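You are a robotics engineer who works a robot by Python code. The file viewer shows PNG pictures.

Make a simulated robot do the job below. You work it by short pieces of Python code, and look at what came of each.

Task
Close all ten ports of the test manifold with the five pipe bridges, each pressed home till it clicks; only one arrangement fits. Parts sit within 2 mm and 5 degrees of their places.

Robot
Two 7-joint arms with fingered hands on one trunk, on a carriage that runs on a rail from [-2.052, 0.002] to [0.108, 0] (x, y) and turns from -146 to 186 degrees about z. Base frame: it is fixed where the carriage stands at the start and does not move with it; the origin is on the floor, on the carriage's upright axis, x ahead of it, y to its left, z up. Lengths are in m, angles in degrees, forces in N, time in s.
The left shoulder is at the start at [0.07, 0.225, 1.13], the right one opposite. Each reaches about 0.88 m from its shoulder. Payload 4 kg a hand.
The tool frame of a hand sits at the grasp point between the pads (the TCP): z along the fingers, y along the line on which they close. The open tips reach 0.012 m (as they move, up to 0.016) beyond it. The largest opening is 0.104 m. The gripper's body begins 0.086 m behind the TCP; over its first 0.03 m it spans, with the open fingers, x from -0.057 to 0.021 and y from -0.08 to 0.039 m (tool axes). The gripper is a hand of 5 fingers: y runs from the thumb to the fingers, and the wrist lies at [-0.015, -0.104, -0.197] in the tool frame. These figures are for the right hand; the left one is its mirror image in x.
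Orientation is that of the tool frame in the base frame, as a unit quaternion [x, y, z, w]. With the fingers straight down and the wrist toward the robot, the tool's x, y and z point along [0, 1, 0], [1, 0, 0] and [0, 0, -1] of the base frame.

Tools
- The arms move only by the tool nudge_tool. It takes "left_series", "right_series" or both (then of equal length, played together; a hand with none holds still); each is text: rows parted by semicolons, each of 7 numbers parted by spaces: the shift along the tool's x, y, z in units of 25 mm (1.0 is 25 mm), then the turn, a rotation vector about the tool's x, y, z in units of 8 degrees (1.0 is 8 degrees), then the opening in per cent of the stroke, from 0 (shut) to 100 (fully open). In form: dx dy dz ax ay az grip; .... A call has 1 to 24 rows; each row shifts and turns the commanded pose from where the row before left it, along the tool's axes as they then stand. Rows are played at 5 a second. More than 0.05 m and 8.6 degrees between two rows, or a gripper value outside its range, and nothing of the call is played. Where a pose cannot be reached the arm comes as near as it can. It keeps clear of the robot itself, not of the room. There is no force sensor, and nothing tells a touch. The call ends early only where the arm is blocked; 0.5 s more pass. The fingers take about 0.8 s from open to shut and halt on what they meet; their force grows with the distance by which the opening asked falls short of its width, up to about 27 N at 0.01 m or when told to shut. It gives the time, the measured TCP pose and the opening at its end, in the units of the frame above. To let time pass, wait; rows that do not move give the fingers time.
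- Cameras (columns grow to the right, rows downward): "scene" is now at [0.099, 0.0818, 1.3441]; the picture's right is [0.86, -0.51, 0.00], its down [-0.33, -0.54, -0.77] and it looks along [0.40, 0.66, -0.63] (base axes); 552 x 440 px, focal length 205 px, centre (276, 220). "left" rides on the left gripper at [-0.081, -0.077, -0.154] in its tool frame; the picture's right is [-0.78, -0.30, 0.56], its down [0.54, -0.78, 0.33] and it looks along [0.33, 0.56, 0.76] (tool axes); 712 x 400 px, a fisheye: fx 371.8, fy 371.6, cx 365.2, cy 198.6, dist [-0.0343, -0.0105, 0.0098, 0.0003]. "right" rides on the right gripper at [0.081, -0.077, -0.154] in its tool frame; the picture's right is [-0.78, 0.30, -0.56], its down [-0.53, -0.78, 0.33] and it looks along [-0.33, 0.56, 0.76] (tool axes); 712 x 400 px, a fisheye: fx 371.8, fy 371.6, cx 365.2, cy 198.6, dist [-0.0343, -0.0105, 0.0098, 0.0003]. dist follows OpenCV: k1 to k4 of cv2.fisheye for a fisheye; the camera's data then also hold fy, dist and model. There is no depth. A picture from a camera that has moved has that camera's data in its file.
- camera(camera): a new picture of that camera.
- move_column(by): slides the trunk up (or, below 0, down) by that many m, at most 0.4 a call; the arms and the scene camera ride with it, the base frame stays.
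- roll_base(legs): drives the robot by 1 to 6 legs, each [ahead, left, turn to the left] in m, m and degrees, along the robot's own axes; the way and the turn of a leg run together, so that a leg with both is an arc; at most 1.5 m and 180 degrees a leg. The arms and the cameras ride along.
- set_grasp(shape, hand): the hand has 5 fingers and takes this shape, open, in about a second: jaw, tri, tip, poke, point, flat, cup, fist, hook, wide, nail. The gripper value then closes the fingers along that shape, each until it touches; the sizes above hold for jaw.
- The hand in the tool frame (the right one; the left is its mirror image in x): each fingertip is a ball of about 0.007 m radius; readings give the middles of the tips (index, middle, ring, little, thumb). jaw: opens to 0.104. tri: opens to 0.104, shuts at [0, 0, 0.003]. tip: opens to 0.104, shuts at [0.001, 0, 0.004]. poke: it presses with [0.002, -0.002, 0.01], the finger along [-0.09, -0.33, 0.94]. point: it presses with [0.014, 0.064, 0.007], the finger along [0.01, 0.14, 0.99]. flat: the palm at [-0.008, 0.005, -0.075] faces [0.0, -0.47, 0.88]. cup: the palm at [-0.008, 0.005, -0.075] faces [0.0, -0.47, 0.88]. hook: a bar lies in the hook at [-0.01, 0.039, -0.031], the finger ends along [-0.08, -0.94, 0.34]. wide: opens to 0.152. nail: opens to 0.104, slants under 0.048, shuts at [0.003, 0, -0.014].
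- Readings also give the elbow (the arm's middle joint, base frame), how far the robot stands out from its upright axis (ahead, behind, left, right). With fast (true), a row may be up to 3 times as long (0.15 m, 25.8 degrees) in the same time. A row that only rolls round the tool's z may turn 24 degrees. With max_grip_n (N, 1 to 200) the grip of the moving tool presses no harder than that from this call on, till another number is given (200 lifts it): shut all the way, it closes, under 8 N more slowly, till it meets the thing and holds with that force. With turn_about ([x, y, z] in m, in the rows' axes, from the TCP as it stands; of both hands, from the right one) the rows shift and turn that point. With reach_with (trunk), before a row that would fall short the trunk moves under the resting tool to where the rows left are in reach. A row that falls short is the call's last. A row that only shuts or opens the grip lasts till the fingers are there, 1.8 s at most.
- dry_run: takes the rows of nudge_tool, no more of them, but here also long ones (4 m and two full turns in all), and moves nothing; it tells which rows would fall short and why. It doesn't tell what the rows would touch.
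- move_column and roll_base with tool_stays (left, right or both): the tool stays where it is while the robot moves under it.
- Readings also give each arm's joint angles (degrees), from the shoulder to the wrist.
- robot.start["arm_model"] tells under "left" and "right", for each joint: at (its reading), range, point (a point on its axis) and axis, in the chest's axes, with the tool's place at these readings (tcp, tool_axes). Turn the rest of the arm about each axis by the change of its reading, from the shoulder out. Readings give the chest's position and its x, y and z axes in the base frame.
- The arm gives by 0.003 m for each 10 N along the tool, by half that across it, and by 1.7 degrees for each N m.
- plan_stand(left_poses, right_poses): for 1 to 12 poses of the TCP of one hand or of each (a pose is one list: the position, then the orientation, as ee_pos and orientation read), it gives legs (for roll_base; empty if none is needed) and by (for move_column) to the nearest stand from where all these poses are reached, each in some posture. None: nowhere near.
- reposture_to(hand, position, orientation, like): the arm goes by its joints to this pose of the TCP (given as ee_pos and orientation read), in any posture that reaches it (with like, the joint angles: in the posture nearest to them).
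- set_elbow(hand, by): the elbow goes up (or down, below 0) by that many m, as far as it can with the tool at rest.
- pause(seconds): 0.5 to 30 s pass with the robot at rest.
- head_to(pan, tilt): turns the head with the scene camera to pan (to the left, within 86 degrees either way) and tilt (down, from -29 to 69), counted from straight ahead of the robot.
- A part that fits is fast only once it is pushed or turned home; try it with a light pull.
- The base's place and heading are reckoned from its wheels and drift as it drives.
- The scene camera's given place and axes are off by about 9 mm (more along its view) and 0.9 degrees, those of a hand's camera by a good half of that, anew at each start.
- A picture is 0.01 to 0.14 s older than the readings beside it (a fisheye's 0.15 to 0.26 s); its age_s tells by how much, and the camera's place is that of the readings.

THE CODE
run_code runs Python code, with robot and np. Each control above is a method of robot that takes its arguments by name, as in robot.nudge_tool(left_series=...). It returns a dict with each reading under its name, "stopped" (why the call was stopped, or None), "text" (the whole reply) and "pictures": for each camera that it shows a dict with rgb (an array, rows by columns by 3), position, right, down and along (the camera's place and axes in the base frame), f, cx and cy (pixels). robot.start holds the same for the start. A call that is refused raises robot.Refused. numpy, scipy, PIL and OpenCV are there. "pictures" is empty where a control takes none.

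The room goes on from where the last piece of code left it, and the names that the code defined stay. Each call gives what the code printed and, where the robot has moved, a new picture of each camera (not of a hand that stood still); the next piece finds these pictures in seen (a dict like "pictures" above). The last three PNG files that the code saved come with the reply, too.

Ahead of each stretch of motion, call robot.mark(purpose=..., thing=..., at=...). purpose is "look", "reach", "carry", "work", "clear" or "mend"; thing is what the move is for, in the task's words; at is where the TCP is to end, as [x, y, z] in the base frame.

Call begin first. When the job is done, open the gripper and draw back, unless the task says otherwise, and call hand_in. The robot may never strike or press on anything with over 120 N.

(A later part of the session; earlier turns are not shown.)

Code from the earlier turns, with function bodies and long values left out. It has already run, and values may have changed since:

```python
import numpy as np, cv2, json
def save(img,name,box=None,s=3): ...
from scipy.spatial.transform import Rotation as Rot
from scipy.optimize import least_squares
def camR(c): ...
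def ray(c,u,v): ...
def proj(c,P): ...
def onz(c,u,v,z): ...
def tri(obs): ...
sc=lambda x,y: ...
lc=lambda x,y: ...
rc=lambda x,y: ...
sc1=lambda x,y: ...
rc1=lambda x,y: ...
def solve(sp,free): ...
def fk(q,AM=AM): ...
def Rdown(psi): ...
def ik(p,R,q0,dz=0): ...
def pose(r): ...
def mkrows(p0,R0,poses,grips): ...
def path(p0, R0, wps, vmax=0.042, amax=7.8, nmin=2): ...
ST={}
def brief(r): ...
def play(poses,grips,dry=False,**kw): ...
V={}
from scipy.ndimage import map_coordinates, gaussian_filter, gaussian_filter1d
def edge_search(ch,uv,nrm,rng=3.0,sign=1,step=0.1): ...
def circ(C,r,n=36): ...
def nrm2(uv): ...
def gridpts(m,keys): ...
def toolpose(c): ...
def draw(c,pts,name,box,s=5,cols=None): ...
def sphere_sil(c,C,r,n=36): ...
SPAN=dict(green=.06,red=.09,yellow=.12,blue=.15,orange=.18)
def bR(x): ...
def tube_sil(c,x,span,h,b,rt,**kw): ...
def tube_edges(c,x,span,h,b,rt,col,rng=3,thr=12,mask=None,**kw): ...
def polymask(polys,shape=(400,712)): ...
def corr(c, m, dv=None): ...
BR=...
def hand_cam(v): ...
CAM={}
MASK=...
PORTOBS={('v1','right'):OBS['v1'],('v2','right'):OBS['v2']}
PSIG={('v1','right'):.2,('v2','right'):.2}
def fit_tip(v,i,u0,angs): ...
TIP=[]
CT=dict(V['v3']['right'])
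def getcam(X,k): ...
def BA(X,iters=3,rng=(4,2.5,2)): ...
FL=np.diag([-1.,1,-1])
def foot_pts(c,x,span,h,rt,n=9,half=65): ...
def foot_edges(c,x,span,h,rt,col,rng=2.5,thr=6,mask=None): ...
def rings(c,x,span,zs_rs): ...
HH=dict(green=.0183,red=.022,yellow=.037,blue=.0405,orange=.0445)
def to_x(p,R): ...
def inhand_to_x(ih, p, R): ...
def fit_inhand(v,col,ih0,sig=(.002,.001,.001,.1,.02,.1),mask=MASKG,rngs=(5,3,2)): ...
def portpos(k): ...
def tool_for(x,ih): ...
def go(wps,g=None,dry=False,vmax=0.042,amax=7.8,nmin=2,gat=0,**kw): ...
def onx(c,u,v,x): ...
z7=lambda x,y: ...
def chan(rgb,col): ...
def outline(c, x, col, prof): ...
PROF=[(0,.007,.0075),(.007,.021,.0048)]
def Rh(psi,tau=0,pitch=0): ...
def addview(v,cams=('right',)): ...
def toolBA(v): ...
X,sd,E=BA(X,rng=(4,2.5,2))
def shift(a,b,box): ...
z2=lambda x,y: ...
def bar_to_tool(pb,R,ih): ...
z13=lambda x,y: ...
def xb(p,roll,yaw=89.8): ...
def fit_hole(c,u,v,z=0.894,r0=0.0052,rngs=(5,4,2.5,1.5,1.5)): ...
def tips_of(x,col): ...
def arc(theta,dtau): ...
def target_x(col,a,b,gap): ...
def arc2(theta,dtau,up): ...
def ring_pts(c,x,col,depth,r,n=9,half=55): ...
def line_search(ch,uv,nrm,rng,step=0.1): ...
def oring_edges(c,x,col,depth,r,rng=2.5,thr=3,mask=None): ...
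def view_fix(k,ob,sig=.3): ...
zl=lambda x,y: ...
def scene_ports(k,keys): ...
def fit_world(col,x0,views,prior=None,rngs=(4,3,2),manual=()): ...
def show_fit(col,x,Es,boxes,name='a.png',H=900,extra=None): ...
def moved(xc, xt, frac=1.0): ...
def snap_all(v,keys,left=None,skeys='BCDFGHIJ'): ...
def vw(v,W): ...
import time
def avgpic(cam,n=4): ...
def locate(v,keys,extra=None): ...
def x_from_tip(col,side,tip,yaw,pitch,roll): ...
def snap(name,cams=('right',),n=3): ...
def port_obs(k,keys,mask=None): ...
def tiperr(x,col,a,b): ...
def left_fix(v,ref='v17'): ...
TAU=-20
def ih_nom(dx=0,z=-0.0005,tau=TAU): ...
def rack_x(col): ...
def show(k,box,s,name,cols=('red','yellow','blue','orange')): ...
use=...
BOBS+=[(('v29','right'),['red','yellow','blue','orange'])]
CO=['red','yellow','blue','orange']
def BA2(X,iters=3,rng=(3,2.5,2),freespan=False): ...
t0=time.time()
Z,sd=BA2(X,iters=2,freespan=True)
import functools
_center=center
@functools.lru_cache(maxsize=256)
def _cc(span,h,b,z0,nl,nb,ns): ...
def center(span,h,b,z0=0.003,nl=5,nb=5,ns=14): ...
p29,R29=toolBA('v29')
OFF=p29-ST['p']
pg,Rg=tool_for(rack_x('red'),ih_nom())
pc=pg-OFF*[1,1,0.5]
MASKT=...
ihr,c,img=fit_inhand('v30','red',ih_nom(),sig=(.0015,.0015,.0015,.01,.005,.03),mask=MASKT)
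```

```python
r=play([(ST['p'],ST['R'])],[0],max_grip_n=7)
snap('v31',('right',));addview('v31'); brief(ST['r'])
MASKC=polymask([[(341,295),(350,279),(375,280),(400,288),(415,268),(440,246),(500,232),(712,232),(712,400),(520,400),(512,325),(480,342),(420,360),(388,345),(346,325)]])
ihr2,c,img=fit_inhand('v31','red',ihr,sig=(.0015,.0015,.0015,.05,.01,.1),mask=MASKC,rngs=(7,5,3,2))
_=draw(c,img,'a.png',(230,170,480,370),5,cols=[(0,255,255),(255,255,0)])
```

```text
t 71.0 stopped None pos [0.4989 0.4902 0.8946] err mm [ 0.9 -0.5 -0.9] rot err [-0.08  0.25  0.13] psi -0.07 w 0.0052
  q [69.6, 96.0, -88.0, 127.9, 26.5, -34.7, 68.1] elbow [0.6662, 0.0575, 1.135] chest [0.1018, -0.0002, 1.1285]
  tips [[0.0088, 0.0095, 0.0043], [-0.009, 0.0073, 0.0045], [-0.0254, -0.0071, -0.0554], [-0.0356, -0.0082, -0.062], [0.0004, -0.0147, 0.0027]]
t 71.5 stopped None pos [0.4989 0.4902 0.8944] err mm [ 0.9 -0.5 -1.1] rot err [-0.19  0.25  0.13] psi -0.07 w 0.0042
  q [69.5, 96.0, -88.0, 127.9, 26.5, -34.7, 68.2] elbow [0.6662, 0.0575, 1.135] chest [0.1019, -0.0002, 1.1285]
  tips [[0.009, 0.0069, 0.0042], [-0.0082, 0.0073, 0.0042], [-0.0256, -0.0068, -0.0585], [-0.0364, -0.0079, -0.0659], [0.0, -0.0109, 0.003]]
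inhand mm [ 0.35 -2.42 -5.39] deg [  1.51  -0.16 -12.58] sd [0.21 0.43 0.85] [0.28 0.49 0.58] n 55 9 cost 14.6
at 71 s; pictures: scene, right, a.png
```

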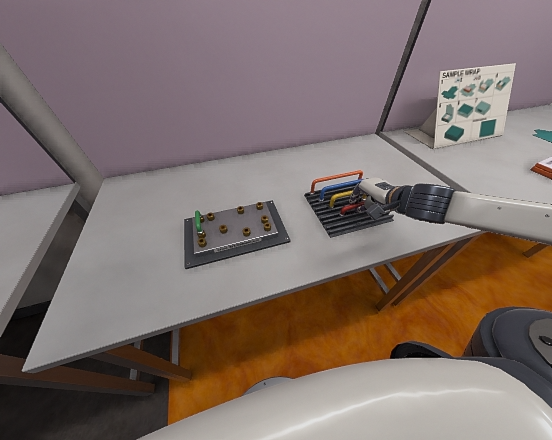

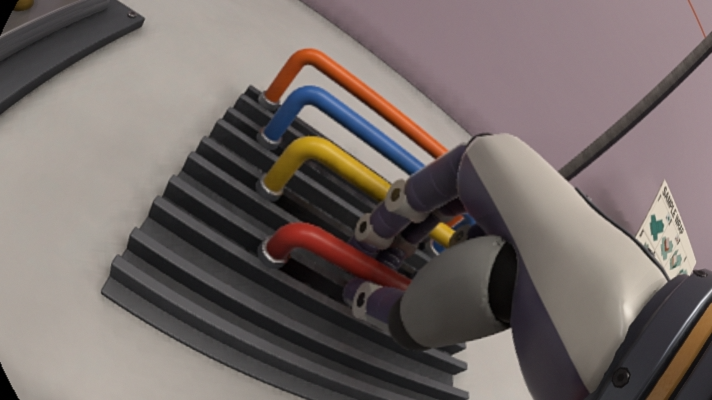

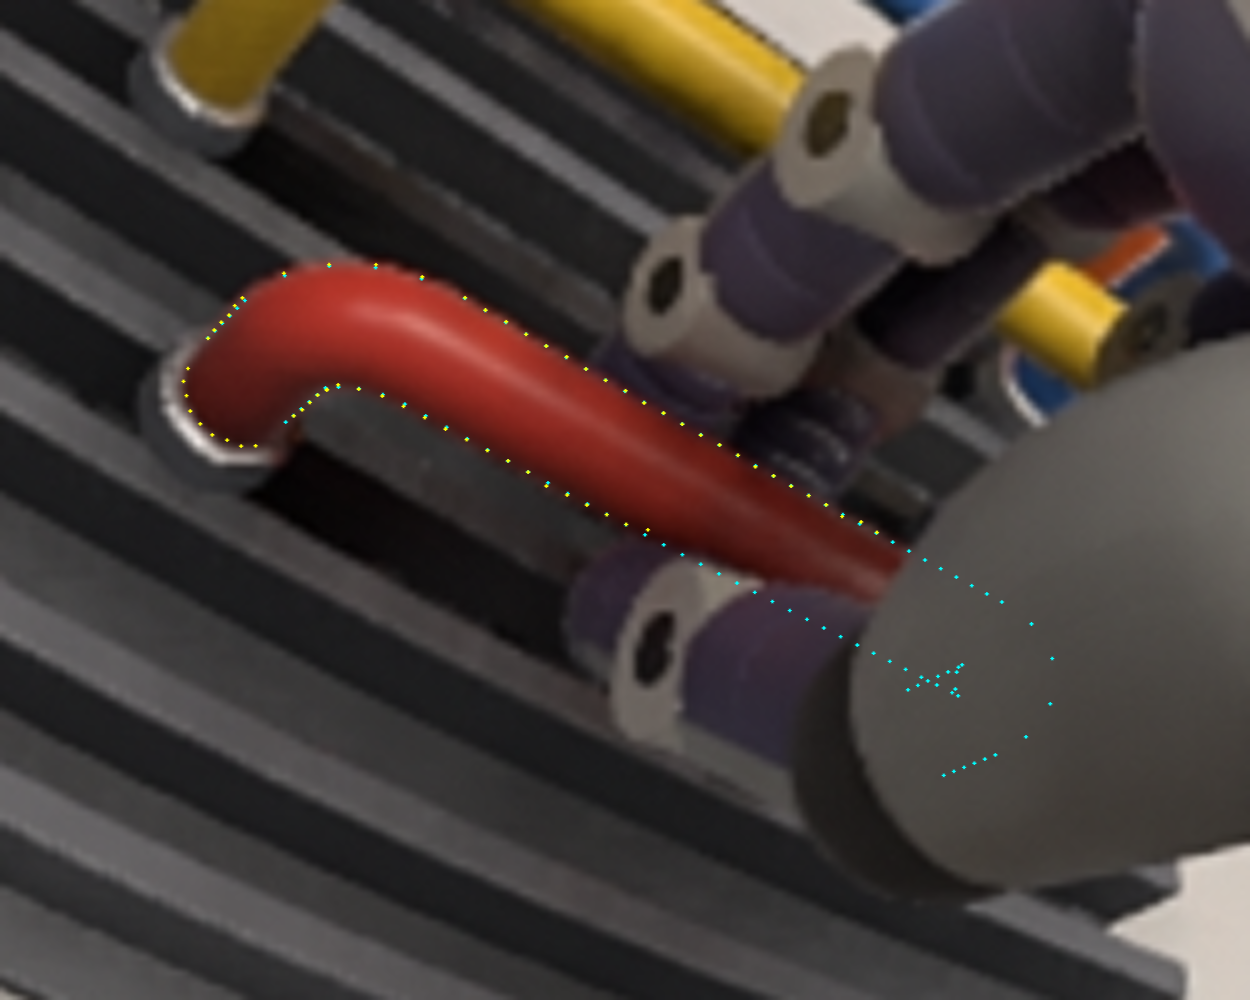

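```python
pt,Rt=tool_for(target_x('red','I','C',0.010),ihr2)
robot.mark(purpose="carry",thing="red pipe bridge",at=pt.tolist())
p,R=ST['p'],ST['R']
r=go([(p+[0,-0.001,.028],R)],vmax=0.010)
snap('v32',('right','scene'));addview('v32',('right','scene')); brief(ST['r'])
ihr3,c,img=fit_inhand('v32','red',ihr2,sig=(.0015,.0015,.0015,.05,.02,.1),mask=MASKC,rngs=(7,5,3,2))
_=draw(c,img+[outline(c,inhand_to_x(ihr3,np.zeros(3),np.eye(3)),'red',PROF)],'a.png',(220,170,470,370),5,cols=[(0,255,255),(255,255,0),(255,0,255)])
# a viewing place for the left camera
cl=V['v28']['left']; rl=V['v28']['r']; pl=np.array(rl['left_ee_pos']); Rl=Rot.from_quat(rl['left_orientation']).as_matrix()
MTL=Rl.T@(cl['position']-pl); MRL=Rl.T@camR(cl); print(MTL)
def leftcam(p,R):
    c=dict(cl); c['position']=p+R@MTL; c['right'],c['down'],c['along']=(R@MRL).T; return c
pts=np.r_[gridpts(X['man'],'ADHJ'),gridpts(X['man'],'ADHJ')+[0,0,.075]]
for cam in [(-.14,.45,1.12),(-.12,.43,1.10),(-.16,.44,1.10)]:
  for psi in (-10,-20,-30,-40):
    R=Rdown(psi); p=np.array(cam)-R@MTL; uv=proj(leftcam(p,R),pts)
    print(cam,psi,p.round(3),uv.min(0).round(),uv.max(0).round(),uv[[0,4,1,5]].round().tolist())
```

```text
t 72.8 stopped None pos [0.4971 0.4892 0.9221] err mm [-0.9 -0.5 -1.4] rot err [-0.19  0.25  0.13] psi -0.07 w 0.0039
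  q [70.6, 97.5, -83.5, 129.1, 35.2, -36.8, 61.6] elbow [0.6641, 0.0461, 1.1386] chest [0.1019, -0.0002, 1.1285]
  tips [[0.009, 0.0069, 0.0042], [-0.0083, 0.0073, 0.0043], [-0.0246, -0.0049, -0.0653], [-0.0372, -0.0049, -0.0703], [0.0, -0.0109, 0.003]]
t 73.3 stopped None pos [0.4971 0.489  0.9221] err mm [-0.9 -0.7 -1.4] rot err [-0.08  0.23  0.24] psi 0.04 w 0.0039
  q [70.6, 97.5, -83.5, 129.2, 35.2, -36.8, 61.6] elbow [0.6641, 0.0461, 1.1386] chest [0.1019, -0.0002, 1.1285]
  tips [[0.009, 0.0069, 0.0042], [-0.0083, 0.0073, 0.0043], [-0.0246, -0.0049, -0.0653], [-0.0372, -0.0049, -0.0703], [0.0, -0.0109, 0.003]]
inhand mm [ 0.8  -3.29 -7.53] deg [  2.58  -1.33 -12.88] sd [0.23 0.45 0.9 ] [0.36 0.73 0.58] n 54 9 cost 16.9
[-0.0812 -0.0782 -0.1536]
(-0.14, 0.45, 1.12) -10 [-0.206  0.541  0.966] [ 605. -127.] [792.  91.] [[617.0, 26.0], [605.0, -50.0], [697.0, -61.0], [695.0, -127.0]]
(-0.14, 0.45, 1.12) -20 [-0.19   0.551  0.966] [ 551. -134.] [720.  74.] [[572.0, 27.0], [551.0, -47.0], [638.0, -71.0], [626.0, -134.0]]
(-0.14, 0.45, 1.12) -30 [-0.171  0.558  0.966] [ 499. -131.] [660.  65.] [[528.0, 36.0], [499.0, -34.0], [580.0, -72.0], [561.0, -131.0]]
(-0.14, 0.45, 1.12) -40 [-0.152  0.562  0.966] [ 449. -125.] [603.  63.] [[486.0, 51.0], [449.0, -14.0], [524.0, -64.0], [499.0, -119.0]]
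(-0.12, 0.43, 1.1) -10 [-0.186  0.521  0.946] [ 559. -146.] [766.  73.] [[581.0, 10.0], [559.0, -71.0], [673.0, -78.0], [665.0, -146.0]]
(-0.12, 0.43, 1.1) -20 [-0.17   0.531  0.946] [ 504. -148.] [696.  62.] [[535.0, 17.0], [504.0, -59.0], [613.0, -84.0], [596.0, -148.0]]
(-0.12, 0.43, 1.1) -30 [-0.151  0.538  0.946] [ 451. -140.] [637.  59.] [[491.0, 32.0], [451.0, -40.0], [554.0, -80.0], [530.0, -140.0]]
(-0.12, 0.43, 1.1) -40 [-0.132  0.542  0.946] [ 402. -135.] [580.  63.] [[449.0, 53.0], [402.0, -13.0], [498.0, -68.0], [468.0, -124.0]]
(-0.16, 0.44, 1.1) -10 [-0.226  0.531  0.946] [ 602. -155.] [789.  49.] [[617.0, -10.0], [602.0, -90.0], [695.0, -87.0], [690.0, -155.0]]
(-0.16, 0.44, 1.1) -20 [-0.21   0.541  0.946] [ 543. -159.] [712.  32.] [[568.0, -8.0], [543.0, -85.0], [632.0, -96.0], [618.0, -159.0]]
(-0.16, 0.44, 1.1) -30 [-0.191  0.548  0.946] [ 487. -153.] [650.  25.] [[520.0, 1.0], [487.0, -71.0], [571.0, -96.0], [550.0, -153.0]]
(-0.16, 0.44, 1.1) -40 [-0.172  0.552  0.946] [ 433. -149.] [590.  25.] [[474.0, 18.0], [433.0, -49.0], [513.0, -86.0], [486.0, -140.0]]
at 73 s; pictures: scene, right, a.png
```

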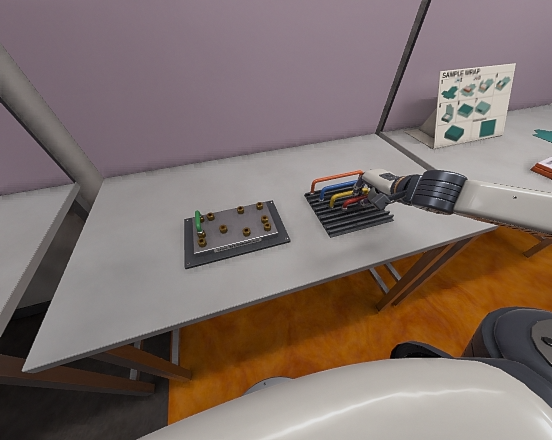

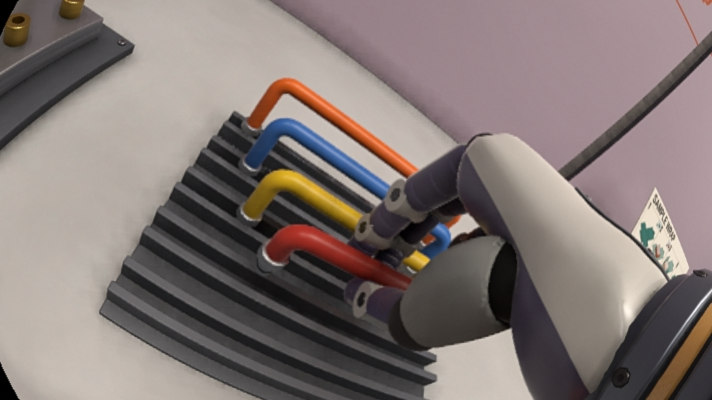

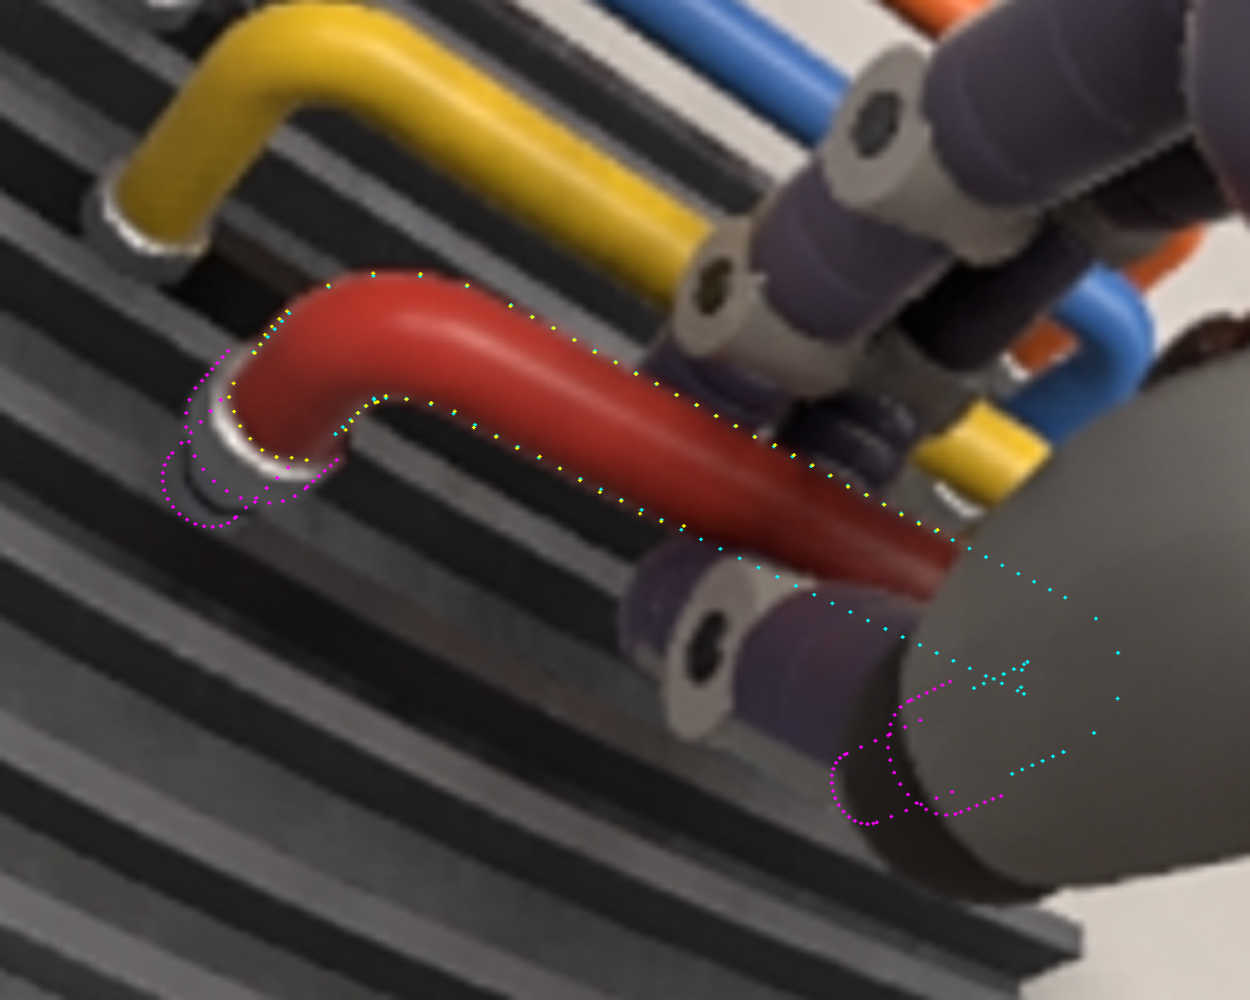

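```python
def left_pose(cam,target,px,psi):
    R0=Rdown(psi); c=leftcam(np.array(cam)-R0@MTL,R0); a=ray(c,*px); b=np.array(target)-cam; b/=np.linalg.norm(b)
    ax=np.cross(a,b); R=Rot.from_rotvec(ax/np.linalg.norm(ax)*np.arccos(a@b)).as_matrix()@R0
    return np.array(cam)-R@MTL,R
pts=np.r_[gridpts(X['man'],'ADHJ'),gridpts(X['man'],'ADHJ')+[0,0,.075]]
for cam,px,psi in [((-.17,.45,1.14),(560,150),-10),((-.17,.45,1.14),(560,150),-25),((-.15,.46,1.15),(575,140),-10)]:
    pL,RL=left_pose(cam,[.115,.54,.925],px,psi); uv=proj(leftcam(pL,RL),pts)
    print(pL.round(3),np.degrees(Rot.from_matrix(RL@Rl.T).as_rotvec()).round(),uv.round().tolist())
    box=np.array([[x,y,z] for x in(-.024,.058) for y in(-.068,.074) for z in(-.129,.011)])@RL.T+pL; print(box.min(0),box.max(0))
pL,RL=left_pose((-.17,.45,1.14),[.115,.54,.925],(560,150),-10)
psL=path(pl,Rl,[(pL,RL)]); sL=mkrows(pl,Rl,psL,[100]*len(psL)); print(robot.dry_run(left_series=sL)['text'])
```

```text
[-0.117  0.541  0.981] [  2. -34. -25.] [[474.0, 188.0], [560.0, 116.0], [552.0, 243.0], [621.0, 151.0], [483.0, 122.0], [572.0, 62.0], [579.0, 178.0], [640.0, 97.0]]
[-0.2567  0.4688  0.9307] [-0.0652  0.6428  1.1133]
[-0.113  0.559  0.995] [  9. -29. -34.] [[484.0, 206.0], [554.0, 116.0], [571.0, 243.0], [620.0, 137.0], [480.0, 139.0], [554.0, 61.0], [584.0, 174.0], [627.0, 79.0]]
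[-0.2518  0.4898  0.9426] [-0.0532  0.6542  1.1374]
[-0.115  0.548  0.985] [  0. -29. -23.] [[487.0, 180.0], [576.0, 99.0], [566.0, 239.0], [638.0, 138.0], [494.0, 115.0], [587.0, 46.0], [593.0, 179.0], [658.0, 84.0]]
[-0.2466  0.4753  0.9413] [-0.063   0.6499  1.1167]
every row is in reach
left fingertips at the last pose, as now bent (base frame): [[-0.088, 0.592, 0.992], [-0.1, 0.599, 0.982], [-0.115, 0.607, 0.977], [-0.137, 0.612, 0.984], [-0.138, 0.488, 0.971]]
at 73 s; pictures: scene
```

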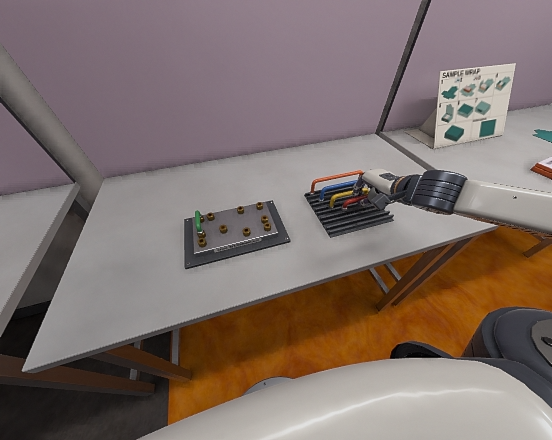

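```python
pL,RL=left_pose((-.135,.455,1.125),[.115,.54,.925],(560,155),-10)
psL=path(pl,Rl,[(pL,RL)]); sL=mkrows(pl,Rl,psL,[100]*len(psL)); print(pL,robot.dry_run(left_series=sL)['text'][:60])
robot.mark(purpose="look",thing="ports of the test manifold",at=pL.tolist())
r=robot.nudge_tool(left_series=sL); print(r['stopped'],r['left_ee_pos'],r['left_elbow'],r['right_ee_pos'])
snap('v33',('left',),n=4);addview('v33',('left',))
ihu=np.array([.0,-.0015,-.0035,np.radians(2.2),np.radians(-.5),np.radians(-13)])
pt,Rt=tool_for(target_x('red','I','C',0.010),ihu); pt=pt+[0,.0008,0]
p,R=ST['p'],ST['R']
robot.mark(purpose="carry",thing="red pipe bridge",at=pt.tolist())
wps=[(p+[-.015,-.005,.035],R),([.33,.50,.985],Rh(45,-15)),(pt+[.02,-.003,.02],Rh(85,-13)),(pt,Rt)]
go(wps,dry=True,vmax=0.038)
r=go(wps,vmax=0.038)
snap('v34',('right','scene','left'),n=4);addview('v34',('right','scene','left')); brief(ST['r'])
save(V['v33']['left']['rgb'],'a.png',(440,50,690,290),4)
save(V['v34']['left']['rgb'],'b.png',(440,50,690,290),4)
```

```text
[-0.0862  0.5483  0.9662] every row is in reach
left fingertips at the last pose, as n
None [-0.0856, 0.55, 0.9666] [-0.4184, 0.2223, 1.2061] [0.4971, 0.489, 0.922]
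14 rows
every row is in reach
right fingertips at the last pose, as now bent (base frame): [[0.148, 0.531, 0.943], [0.148, 0.548, 0.943], [0.176, 0.564, 1.008], [0.178, 0.576, 1.013], [0.167, 0.537, 0.94]]
t 79.6 stopped None pos [0.1562 0.5378 0.9457] err mm [ 0.5 -2.4  0.4] rot err [-0.06  0.17  0.15] psi 88.00 w 0.003
  q [78.8, 41.6, -76.5, 93.4, 116.2, -58.3, -45.2] elbow [0.5363, 0.3339, 1.0816] chest [0.102, 0.0008, 1.128]
  tips [[0.009, 0.006, 0.0036], [-0.0082, 0.0064, 0.0036], [-0.0254, -0.0048, -0.0661], [-0.037, -0.0052, -0.071], [0.0003, -0.0108, 0.0027]]
t 80.1 stopped None pos [0.1565 0.5378 0.9458] err mm [ 0.8 -2.4  0.5] rot err [-0.06  0.17  0.15] psi 88.00 w 0.0027
  q [78.9, 41.7, -76.6, 93.5, 116.2, -58.2, -45.2] elbow [0.5373, 0.3356, 1.0806] chest [0.1019, 0.0008, 1.128]
  tips [[0.009, 0.006, 0.0036], [-0.0082, 0.0064, 0.0036], [-0.0254, -0.0048, -0.0661], [-0.037, -0.0052, -0.071], [0.0003, -0.0108, 0.0027]]
at 80 s; pictures: scene, right, left, a.png, b.png
```

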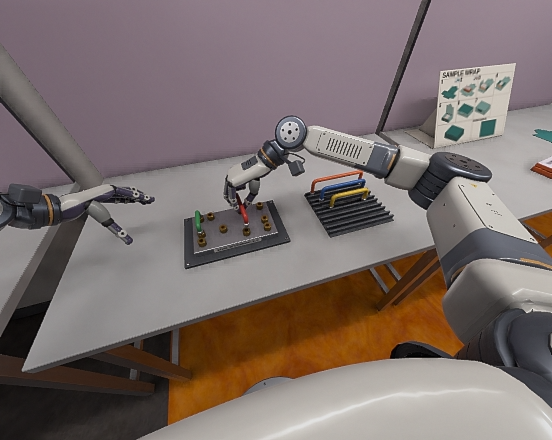

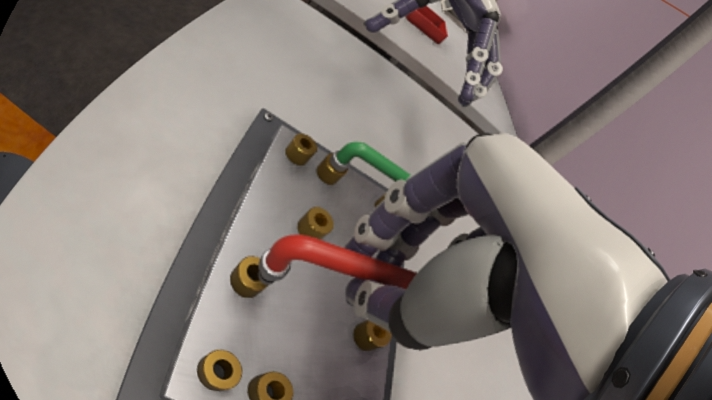

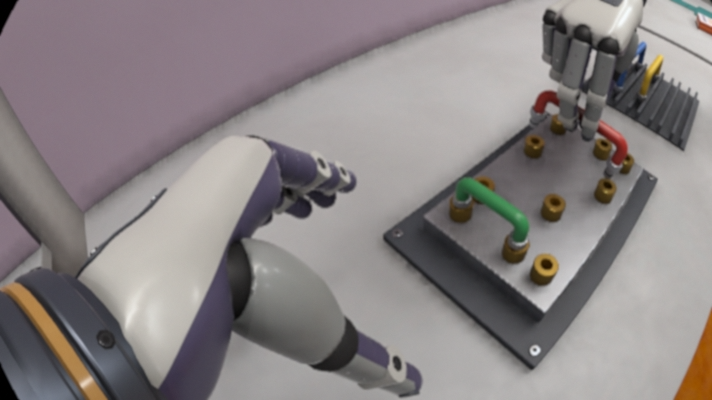

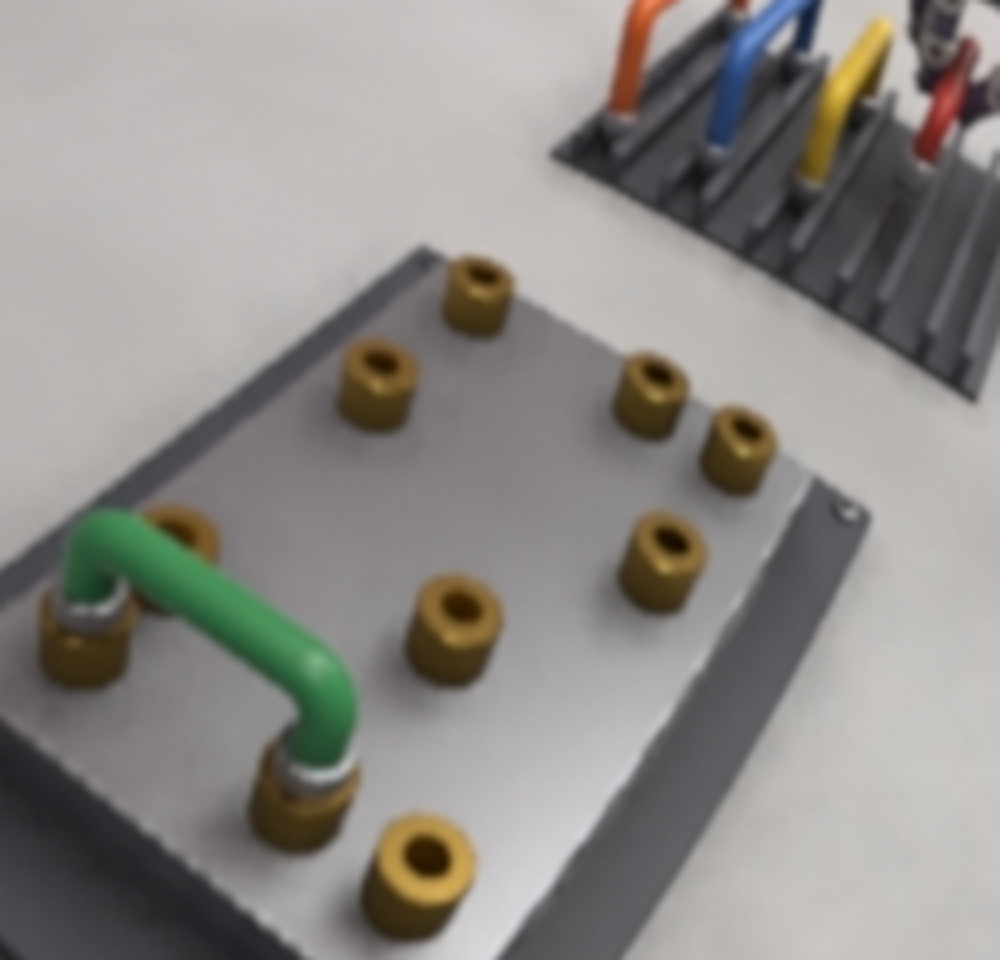

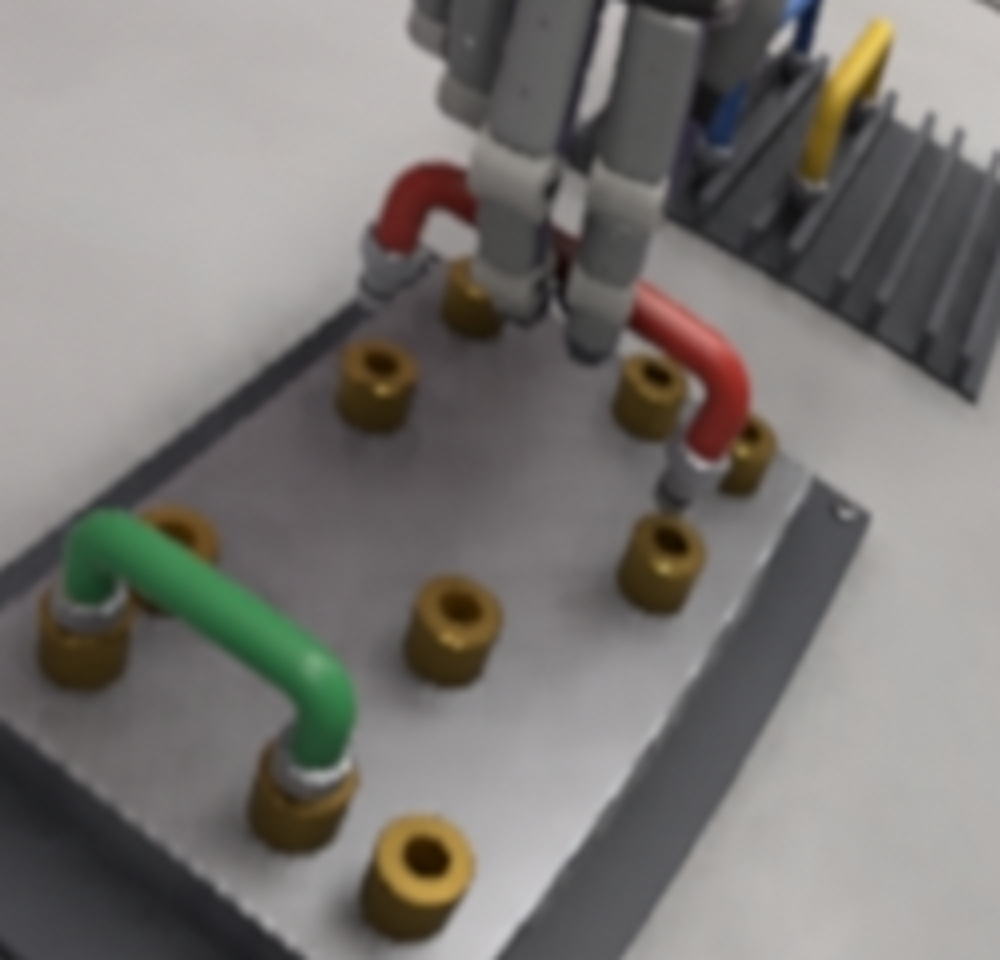

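```python
PR,PHT=0.0107,0.014
def port_sil(c,n,r=None,ht=None):
    r=r or PR; ht=ht or PHT; C=portpos(n); d=c['position']-C; a0=np.arctan2(d[1],d[0])
    t=np.radians(np.linspace(-75,75,9)); e=lambda a:np.c_[np.cos(a),np.sin(a),0*a]
    top=C+r*e(a0+np.pi+t); bot=C-[0,0,ht]+r*e(a0+t)
    hs=np.array([.3,.5,.7])[:,None]*[0,0,-ht]
    s1=C+r*e(np.array([a0+1.5*np.pi]))+hs; s2=C+r*e(np.array([a0+.5*np.pi]))+hs[::-1]
    return np.r_[top,s1,bot,s2]
def sil_fix(k,keys,d0=None,freeshape=False,rngs=(4,2.5,1.5),sig=(.002,.006),mask=None,holes=''):
    d0=np.zeros(6) if d0 is None else d0.copy(); y=np.r_[d0,PR,PHT]; ch=chan(CAM[k]['rgb'],'brass')
    for rg in rngs:
        c=corr(CAM[k],X['m_'+k[1]],y[:6]); Es=[]
        for n in keys:
            uv=proj(c,port_sil(c,n,y[6],y[7])); nr=nrm2(uv); t,g,ok=edge_search(ch,uv,nr,rng=rg,sign=-1); tg=uv+nr*t[:,None]
            out=map_coordinates(np.abs(ch)+np.abs(chan(CAM[k]['rgb'],'green')),(tg+nr*3).T[::-1],order=1); ok&=(g>5)&(out<22)
            if mask is not None: ok&=map_coordinates(mask.astype(float),tg.T[::-1],order=0,mode='nearest')<.5
            Es.append((n,tg,nr,ok))
        def f(y):
            c=corr(CAM[k],X['m_'+k[1]],y[:6])
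            e=np.concatenate([np.sum((proj(c,port_sil(c,n,y[6],y[7]))-tg)*nr,1)[ok] for n,tg,nr,ok in Es])/.3
            return np.r_[np.sign(e)*np.sqrt(2*np.log1p(e*e/2)),(y[:6]-d0)/np.r_[[sig[0]]*3,[sig[1]]*3],(y[6:]-[PR,PHT])/(.001 if freeshape else 1e-5)]
        s=least_squares(f,y,x_scale=1e-3); y=s.x
    X['dv',k]=y[:6]; print(k,'dv',(y*1000).round(2),'rms px',round(np.std(s.fun[:-8])*.3,2),'n',[int(e[3].sum()) for e in Es]); return y
y=sil_fix(('v33','left'),'CDFGHIJ',freeshape=True,rngs=(5,3,2,1.5))
c=getcam(X,('v33','left'))
for n in 'CDFGHIJ':
    u=proj(c,portpos(n))[0]; o=fit_hole(c,*u,z=X['man'][2],rngs=(1.5,1.5)); print(n,(o[0]-u).round(2),round(o[1]*1000,2),end='; ')
PR,PHT=y[6],y[7]
_=draw(c,[np.concatenate([proj(c,port_sil(c,n)) for n in 'CDFGHIJ']),np.concatenate([proj(c,circ(portpos(n),.0052,16)) for n in 'CDFGHIJB']),tube_sil(c,target_x('green','E','A',-.014),.06,HH['green'],*X['shape'])[0]],'a.png',(440,100,650,290),6)
```

```text
('v33', 'left') dv [ 0.75  0.66 -1.95 -2.22 -1.22 -2.96  9.32 14.89] rms px 0.25 n [24, 24, 24, 24, 24, 24, 24]
C [-0.09  0.15] 4.6; D [0.06 0.  ] 4.66; F [0.03 0.27] 4.71; G [0.01 0.01] 4.57; H [-0.12  0.3 ] 4.83; I [-0.08  0.21] 4.53; J [0.1  0.22] 4.43;
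at 80 s; pictures: a.png
```

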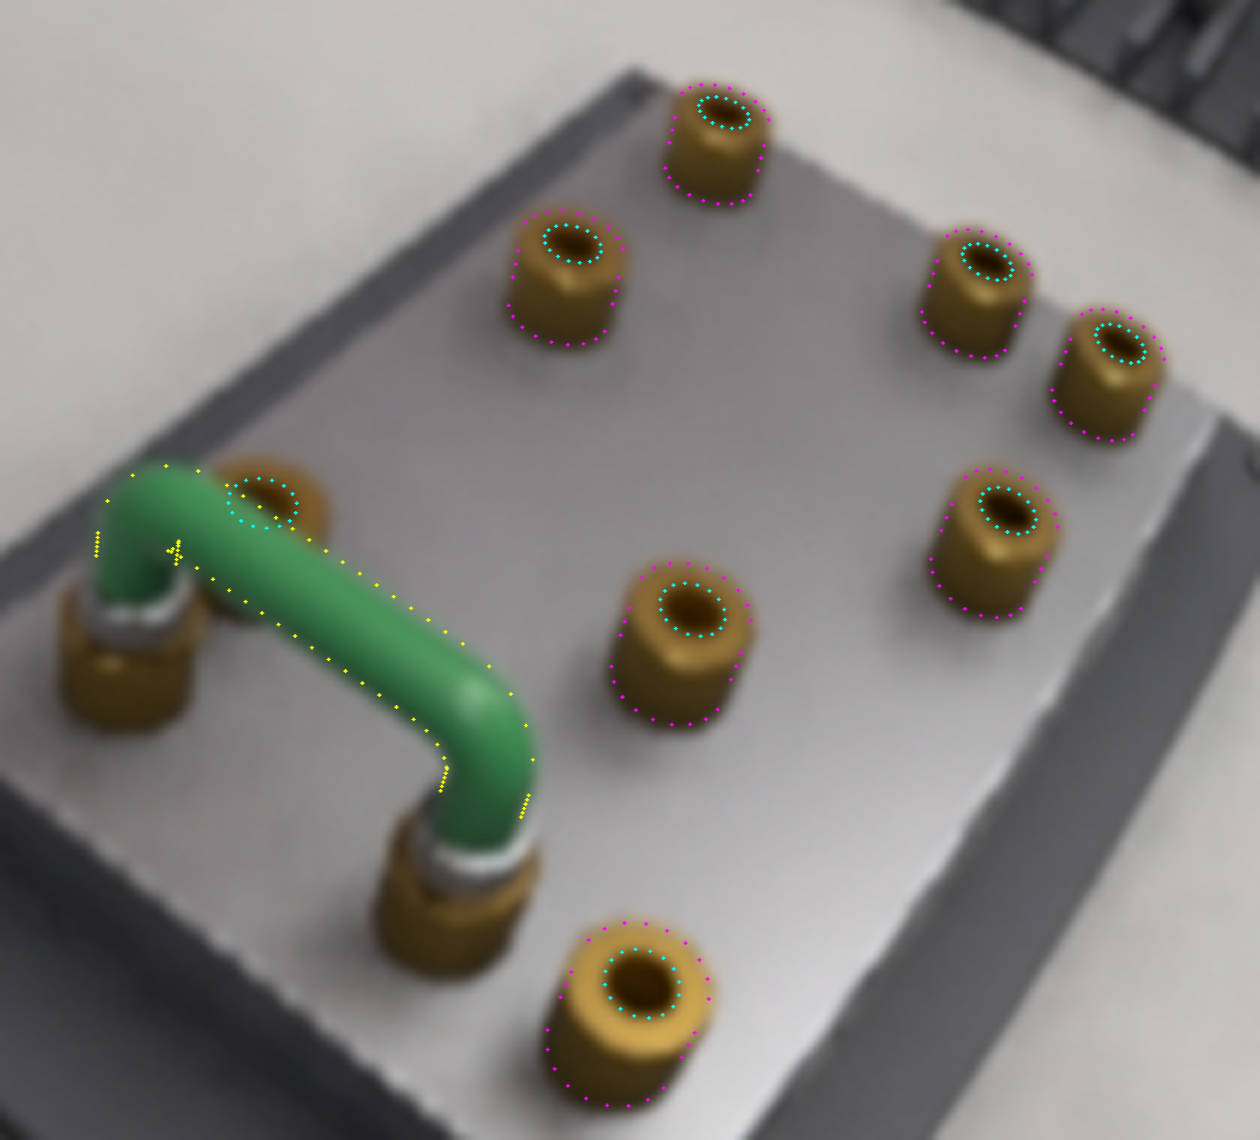

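```python
DL=X['dv',('v33','left')].copy()
def fix_all(v,rkeys,lkeys):
    locate(v,rkeys)
    CAM[v,'left']=dict(CAM['v33','left'],rgb=V[v]['left']['rgb']); sil_fix((v,'left'),lkeys,DL,rngs=(2.5,1.5),sig=(.0008,.002))
def look(v,rkeys,lkeys):
    snap(v,('right','left'),n=4); addview(v,('right',)); fix_all(v,rkeys,lkeys); brief(ST['r'])
fix_all('v34','JGFHD','CFGHI')
def handmaskL(v):
    # grey hand in the left picture: low colour, differs from the empty reference
    return None
MLr=polymask([[(556,0),(556,100),(558,130),(575,135),(592,143),(599,122),(604,100),(650,0)]])
VR={'right':dict(mask=MASKC,foot=(0,),oring=(0,)),'left':dict(mask=MLr,foot=(0,1),rng=4,thr=3,sig=.35)}
vws=lambda v,W:{(v,k):o for k,o in W.items()}
x0=inhand_to_x(ihu,*toolBA('v34'))
x34,Es=fit_world('red',x0,vws('v34',VR),prior=(x0,np.r_[[.004]*3,[.2]*3]),rngs=(8,6,4,3,2)); tiperr(x34,'red','I','C')
holes=lambda a,b:np.r_[circ(portpos(a),.0052),circ(portpos(b),.0052)]
show_fit('red',x34,Es,dict(right=(220,200,430,330),left=(515,80,645,210)),H=520,extra=holes('I','C'))
def inhand_of(v,x):
    p,R=toolBA(v); return np.r_[R.T@(x[:3]-p),Rot.from_matrix(FL@R.T@bR(x)).as_euler('ZYX')]
i=inhand_of('v34',x34); print('in hand',i[:3]*1000,np.degrees(i[3:]))
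show_fit('red',x34,Es,dict(left=(515,80,645,210)),'b.png',H=1040,extra=holes('I','C'))
show_fit('red',x34,Es,dict(right=(220,210,340,310)),'c.png',H=1000,extra=holes('I','C'))
```

```text
ports ['J', 'F', 'H'] dv [-1.2  0.5 -0.1  0.7 -0.6 -2.7] res px [ 0.01 -0.02  0.01  0.02 -0.01 -0.  ]
('v34', 'left') dv [ 1.18  0.65 -2.3  -1.85 -1.94 -3.08  9.33 14.89] rms px 0.27 n [24, 24, 16, 24, 24]
x [0.1585 0.5378 0.9507] [95.04 -8.47  2.01] sd [0.05 0.06 0.05] [0.1  0.1  0.16] cost 108.3 [('right', [54, 9, 8]), ('left', [58, 18, 0])]
tips [[0.1603, 0.4997, 0.9015], [0.1525, 0.5883, 0.9148]] sd [0.1  0.06 0.08 0.2  0.05 0.11]
tip error mm I [2.47 5.29 6.17] C [-5.55  3.97 19.42]
in hand [ 0.5116 -1.5447 -5.5565] [  9.1409  -7.5532 -11.2637]
at 80 s; pictures: a.png, b.png, c.png
```

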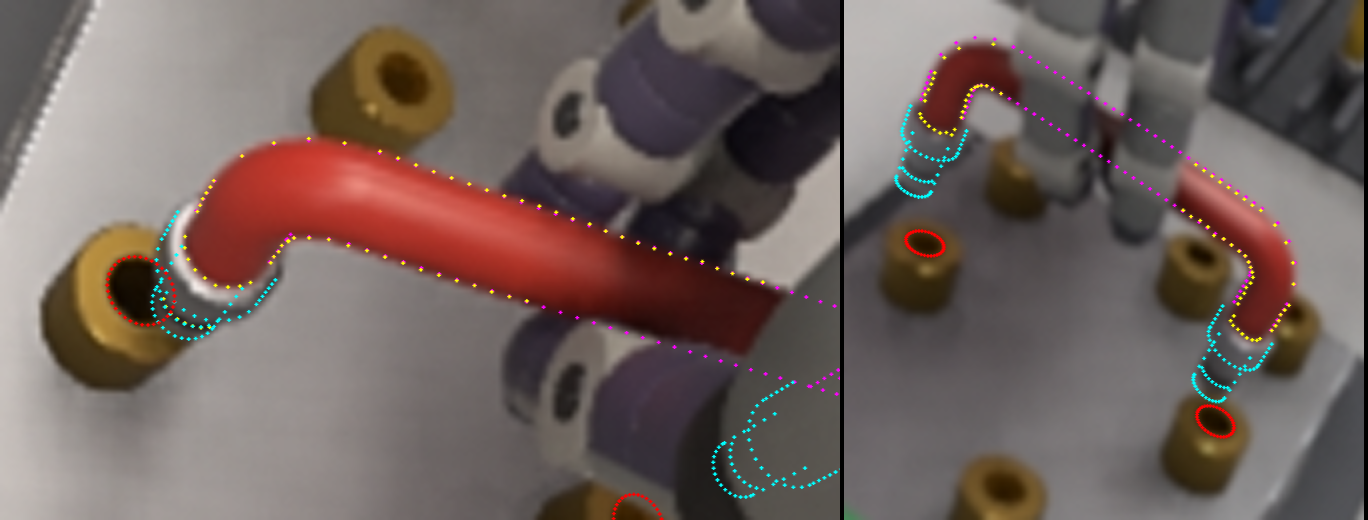

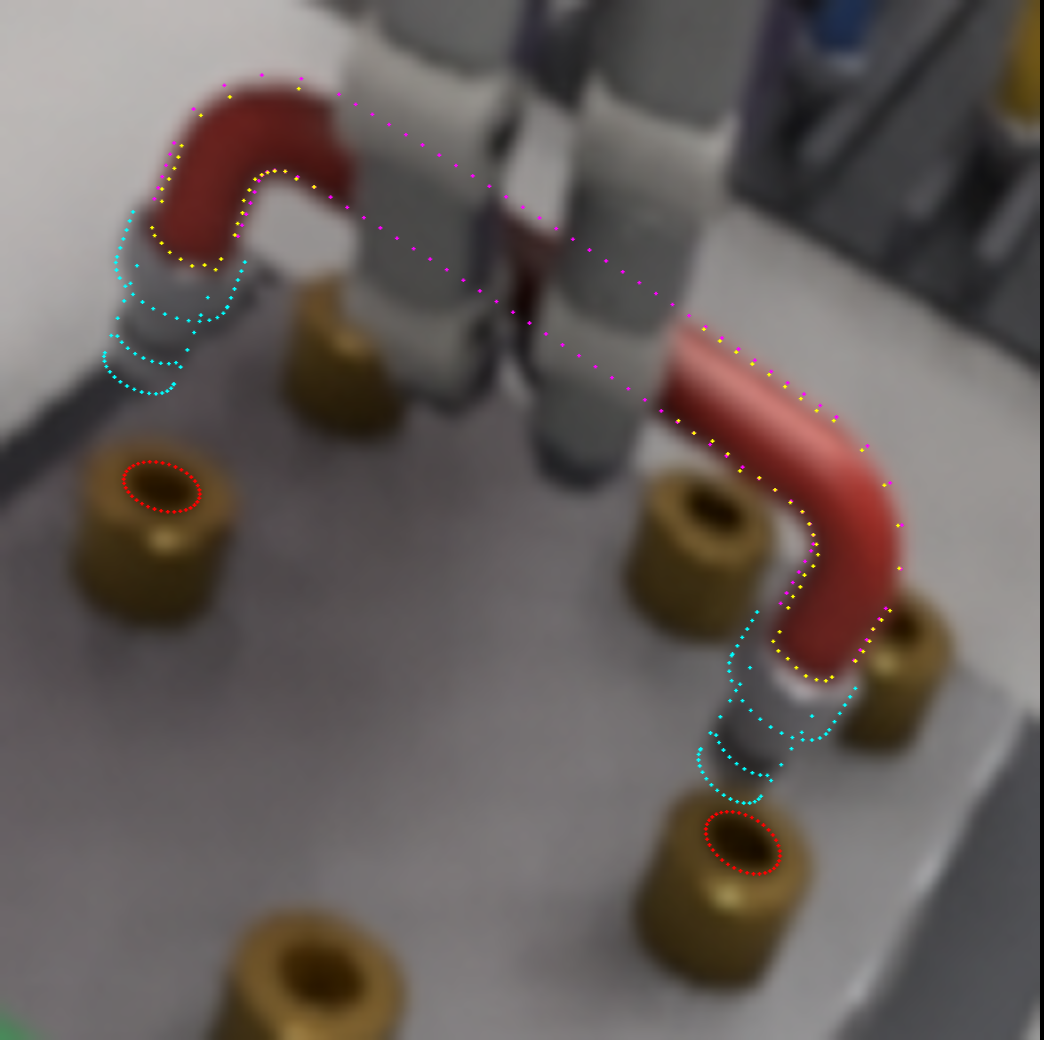

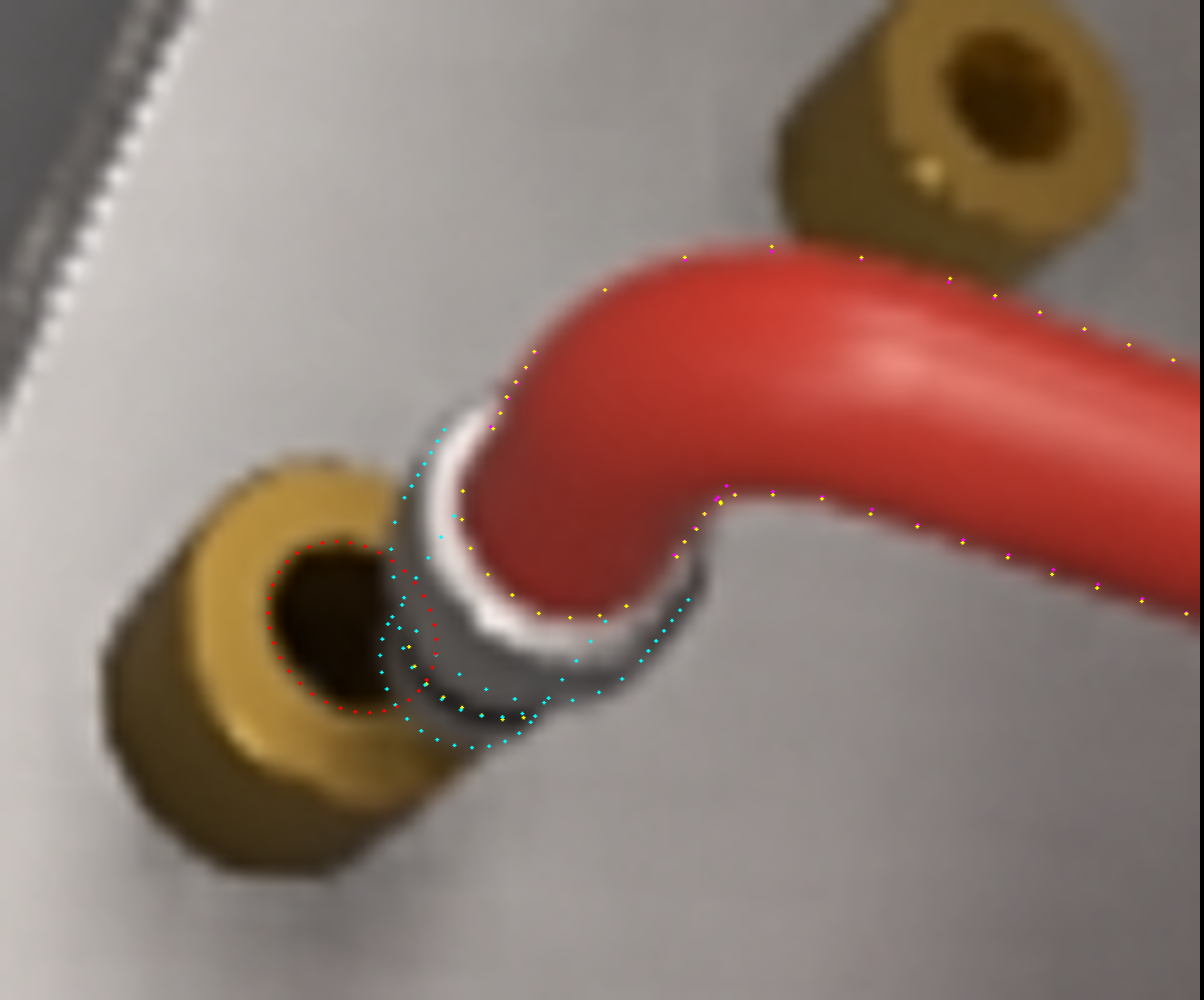

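```python
xt=target_x('red','I','C',0.004); pt,Rt=moved(x34,xt)
robot.mark(purpose="carry",thing="red pipe bridge",at=pt.tolist())
r=go([(pt,Rt)],vmax=0.004,amax=3.5,max_grip_n=4)
look('v35','JGFHD','CFGHI')
x35,Es=fit_world('red',xt,vws('v35',VR),prior=(xt,np.r_[[.004]*3,[.2]*3]),rngs=(7,5,3,2)); tiperr(x35,'red','I','C')
i=inhand_of('v35',x35); print('in hand',i[:3]*1000,np.degrees(i[3:]))
look('v36','JGFHD','CFGHI')
x36,Es=fit_world('red',x35,vws('v36',VR),prior=(x35,np.r_[[.004]*3,[.2]*3]),rngs=(4,3,2)); tiperr(x36,'red','I','C')
i=inhand_of('v36',x36); print('in hand',i[:3]*1000,np.degrees(i[3:]))
show_fit('red',x36,Es,dict(right=(220,200,430,330),left=(515,80,645,210)),H=520,extra=holes('I','C'))
show_fit('red',x36,Es,dict(left=(515,80,645,210)),'b.png',H=1040,extra=holes('I','C'))
```

```text
t 81.4 stopped None pos [0.1561 0.5406 0.935 ] err mm [ 0.5 -0.6 -1.6] rot err [-0.18  0.13  0.13] psi 82.41 w 0.0022
  q [79.9, 39.6, -78.5, 90.0, 116.4, -60.4, -36.8] elbow [0.5281, 0.3401, 1.0836] chest [0.1017, 0.0009, 1.128]
  tips [[0.0076, 0.0057, 0.0047], [-0.0082, 0.0064, 0.0036], [-0.025, -0.0037, -0.0634], [-0.0373, -0.0056, -0.069], [0.0003, -0.0108, 0.0027]]
ports ['J', 'F', 'H'] dv [-0.6 -0.3 -0.4 -0.3 -0.7 -1.2] res px [-0.   -0.02  0.02  0.02 -0.02 -0.01]
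('v35', 'left') dv [ 0.82  0.66 -2.06 -1.47 -2.39 -4.06  9.33 14.89] rms px 0.27 n [24, 24, 12, 24, 20]
t 81.9 stopped None pos [0.1562 0.5405 0.935 ] err mm [ 0.6 -0.7 -1.6] rot err [-0.09  0.2   0.12] psi 82.41 w 0.0022
  q [79.8, 39.7, -78.5, 90.2, 116.4, -60.3, -36.8] elbow [0.5281, 0.3401, 1.0836] chest [0.1018, 0.0008, 1.128]
  tips [[0.0076, 0.0057, 0.0047], [-0.0082, 0.0064, 0.0036], [-0.025, -0.0037, -0.0634], [-0.037, -0.0054, -0.0678], [0.0003, -0.0108, 0.0027]]
x [0.1582 0.5392 0.9418] [88.8  -2.28 -4.32] sd [0.05 0.06 0.06] [0.09 0.11 0.23] cost 71.1 [('right', [55, 0, 7]), ('left', [53, 18, 0])]
tips [[0.1606, 0.4959, 0.8972], [0.1624, 0.5858, 0.9007]] sd [0.15 0.06 0.07 0.21 0.06 0.13]
tip error mm I [2.71 1.51 1.77] C [4.4  1.41 5.35]
in hand [ 1.3374 -1.641  -6.2291] [  8.5482 -10.0723 -15.5191]
ports ['J', 'F', 'H'] dv [-0.7 -0.4 -0.4 -0.1 -1.2 -1.3] res px [-0.   -0.02  0.03  0.03 -0.03 -0.01]
('v36', 'left') dv [ 0.93  0.63 -1.96 -1.89 -1.55 -3.34  9.33 14.89] rms px 0.27 n [23, 24, 12, 24, 20]
t 82.4 stopped None pos [0.1563 0.5405 0.9349] err mm [ 0.7 -0.7 -1.7] rot err [-0.09  0.2   0.12] psi 82.41 w 0.0022
  q [79.8, 39.7, -78.5, 90.2, 116.4, -60.3, -36.8] elbow [0.5275, 0.339, 1.08] chest [0.1018, 0.0008, 1.128]
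  tips [[0.0076, 0.0057, 0.0047], [-0.0082, 0.0064, 0.0036], [-0.025, -0.0037, -0.0634], [-0.037, -0.0054, -0.0678], [0.0003, -0.0108, 0.0027]]
x [0.1581 0.5392 0.9416] [88.79 -2.26 -4.34] sd [0.05 0.05 0.06] [0.09 0.11 0.2 ] cost 84.0 [('right', [55, 3, 6]), ('left', [55, 18, 0])]
tips [[0.1605, 0.4959, 0.897], [0.1624, 0.5858, 0.9005]] sd [0.13 0.07 0.07 0.2  0.06 0.14]
tip error mm I [2.61 1.51 1.62] C [4.31 1.42 5.16]
in hand [ 1.2554 -1.5797 -6.1186] [  8.5382 -10.0365 -15.5071]
at 82 s; pictures: scene, right, a.png, b.png
```

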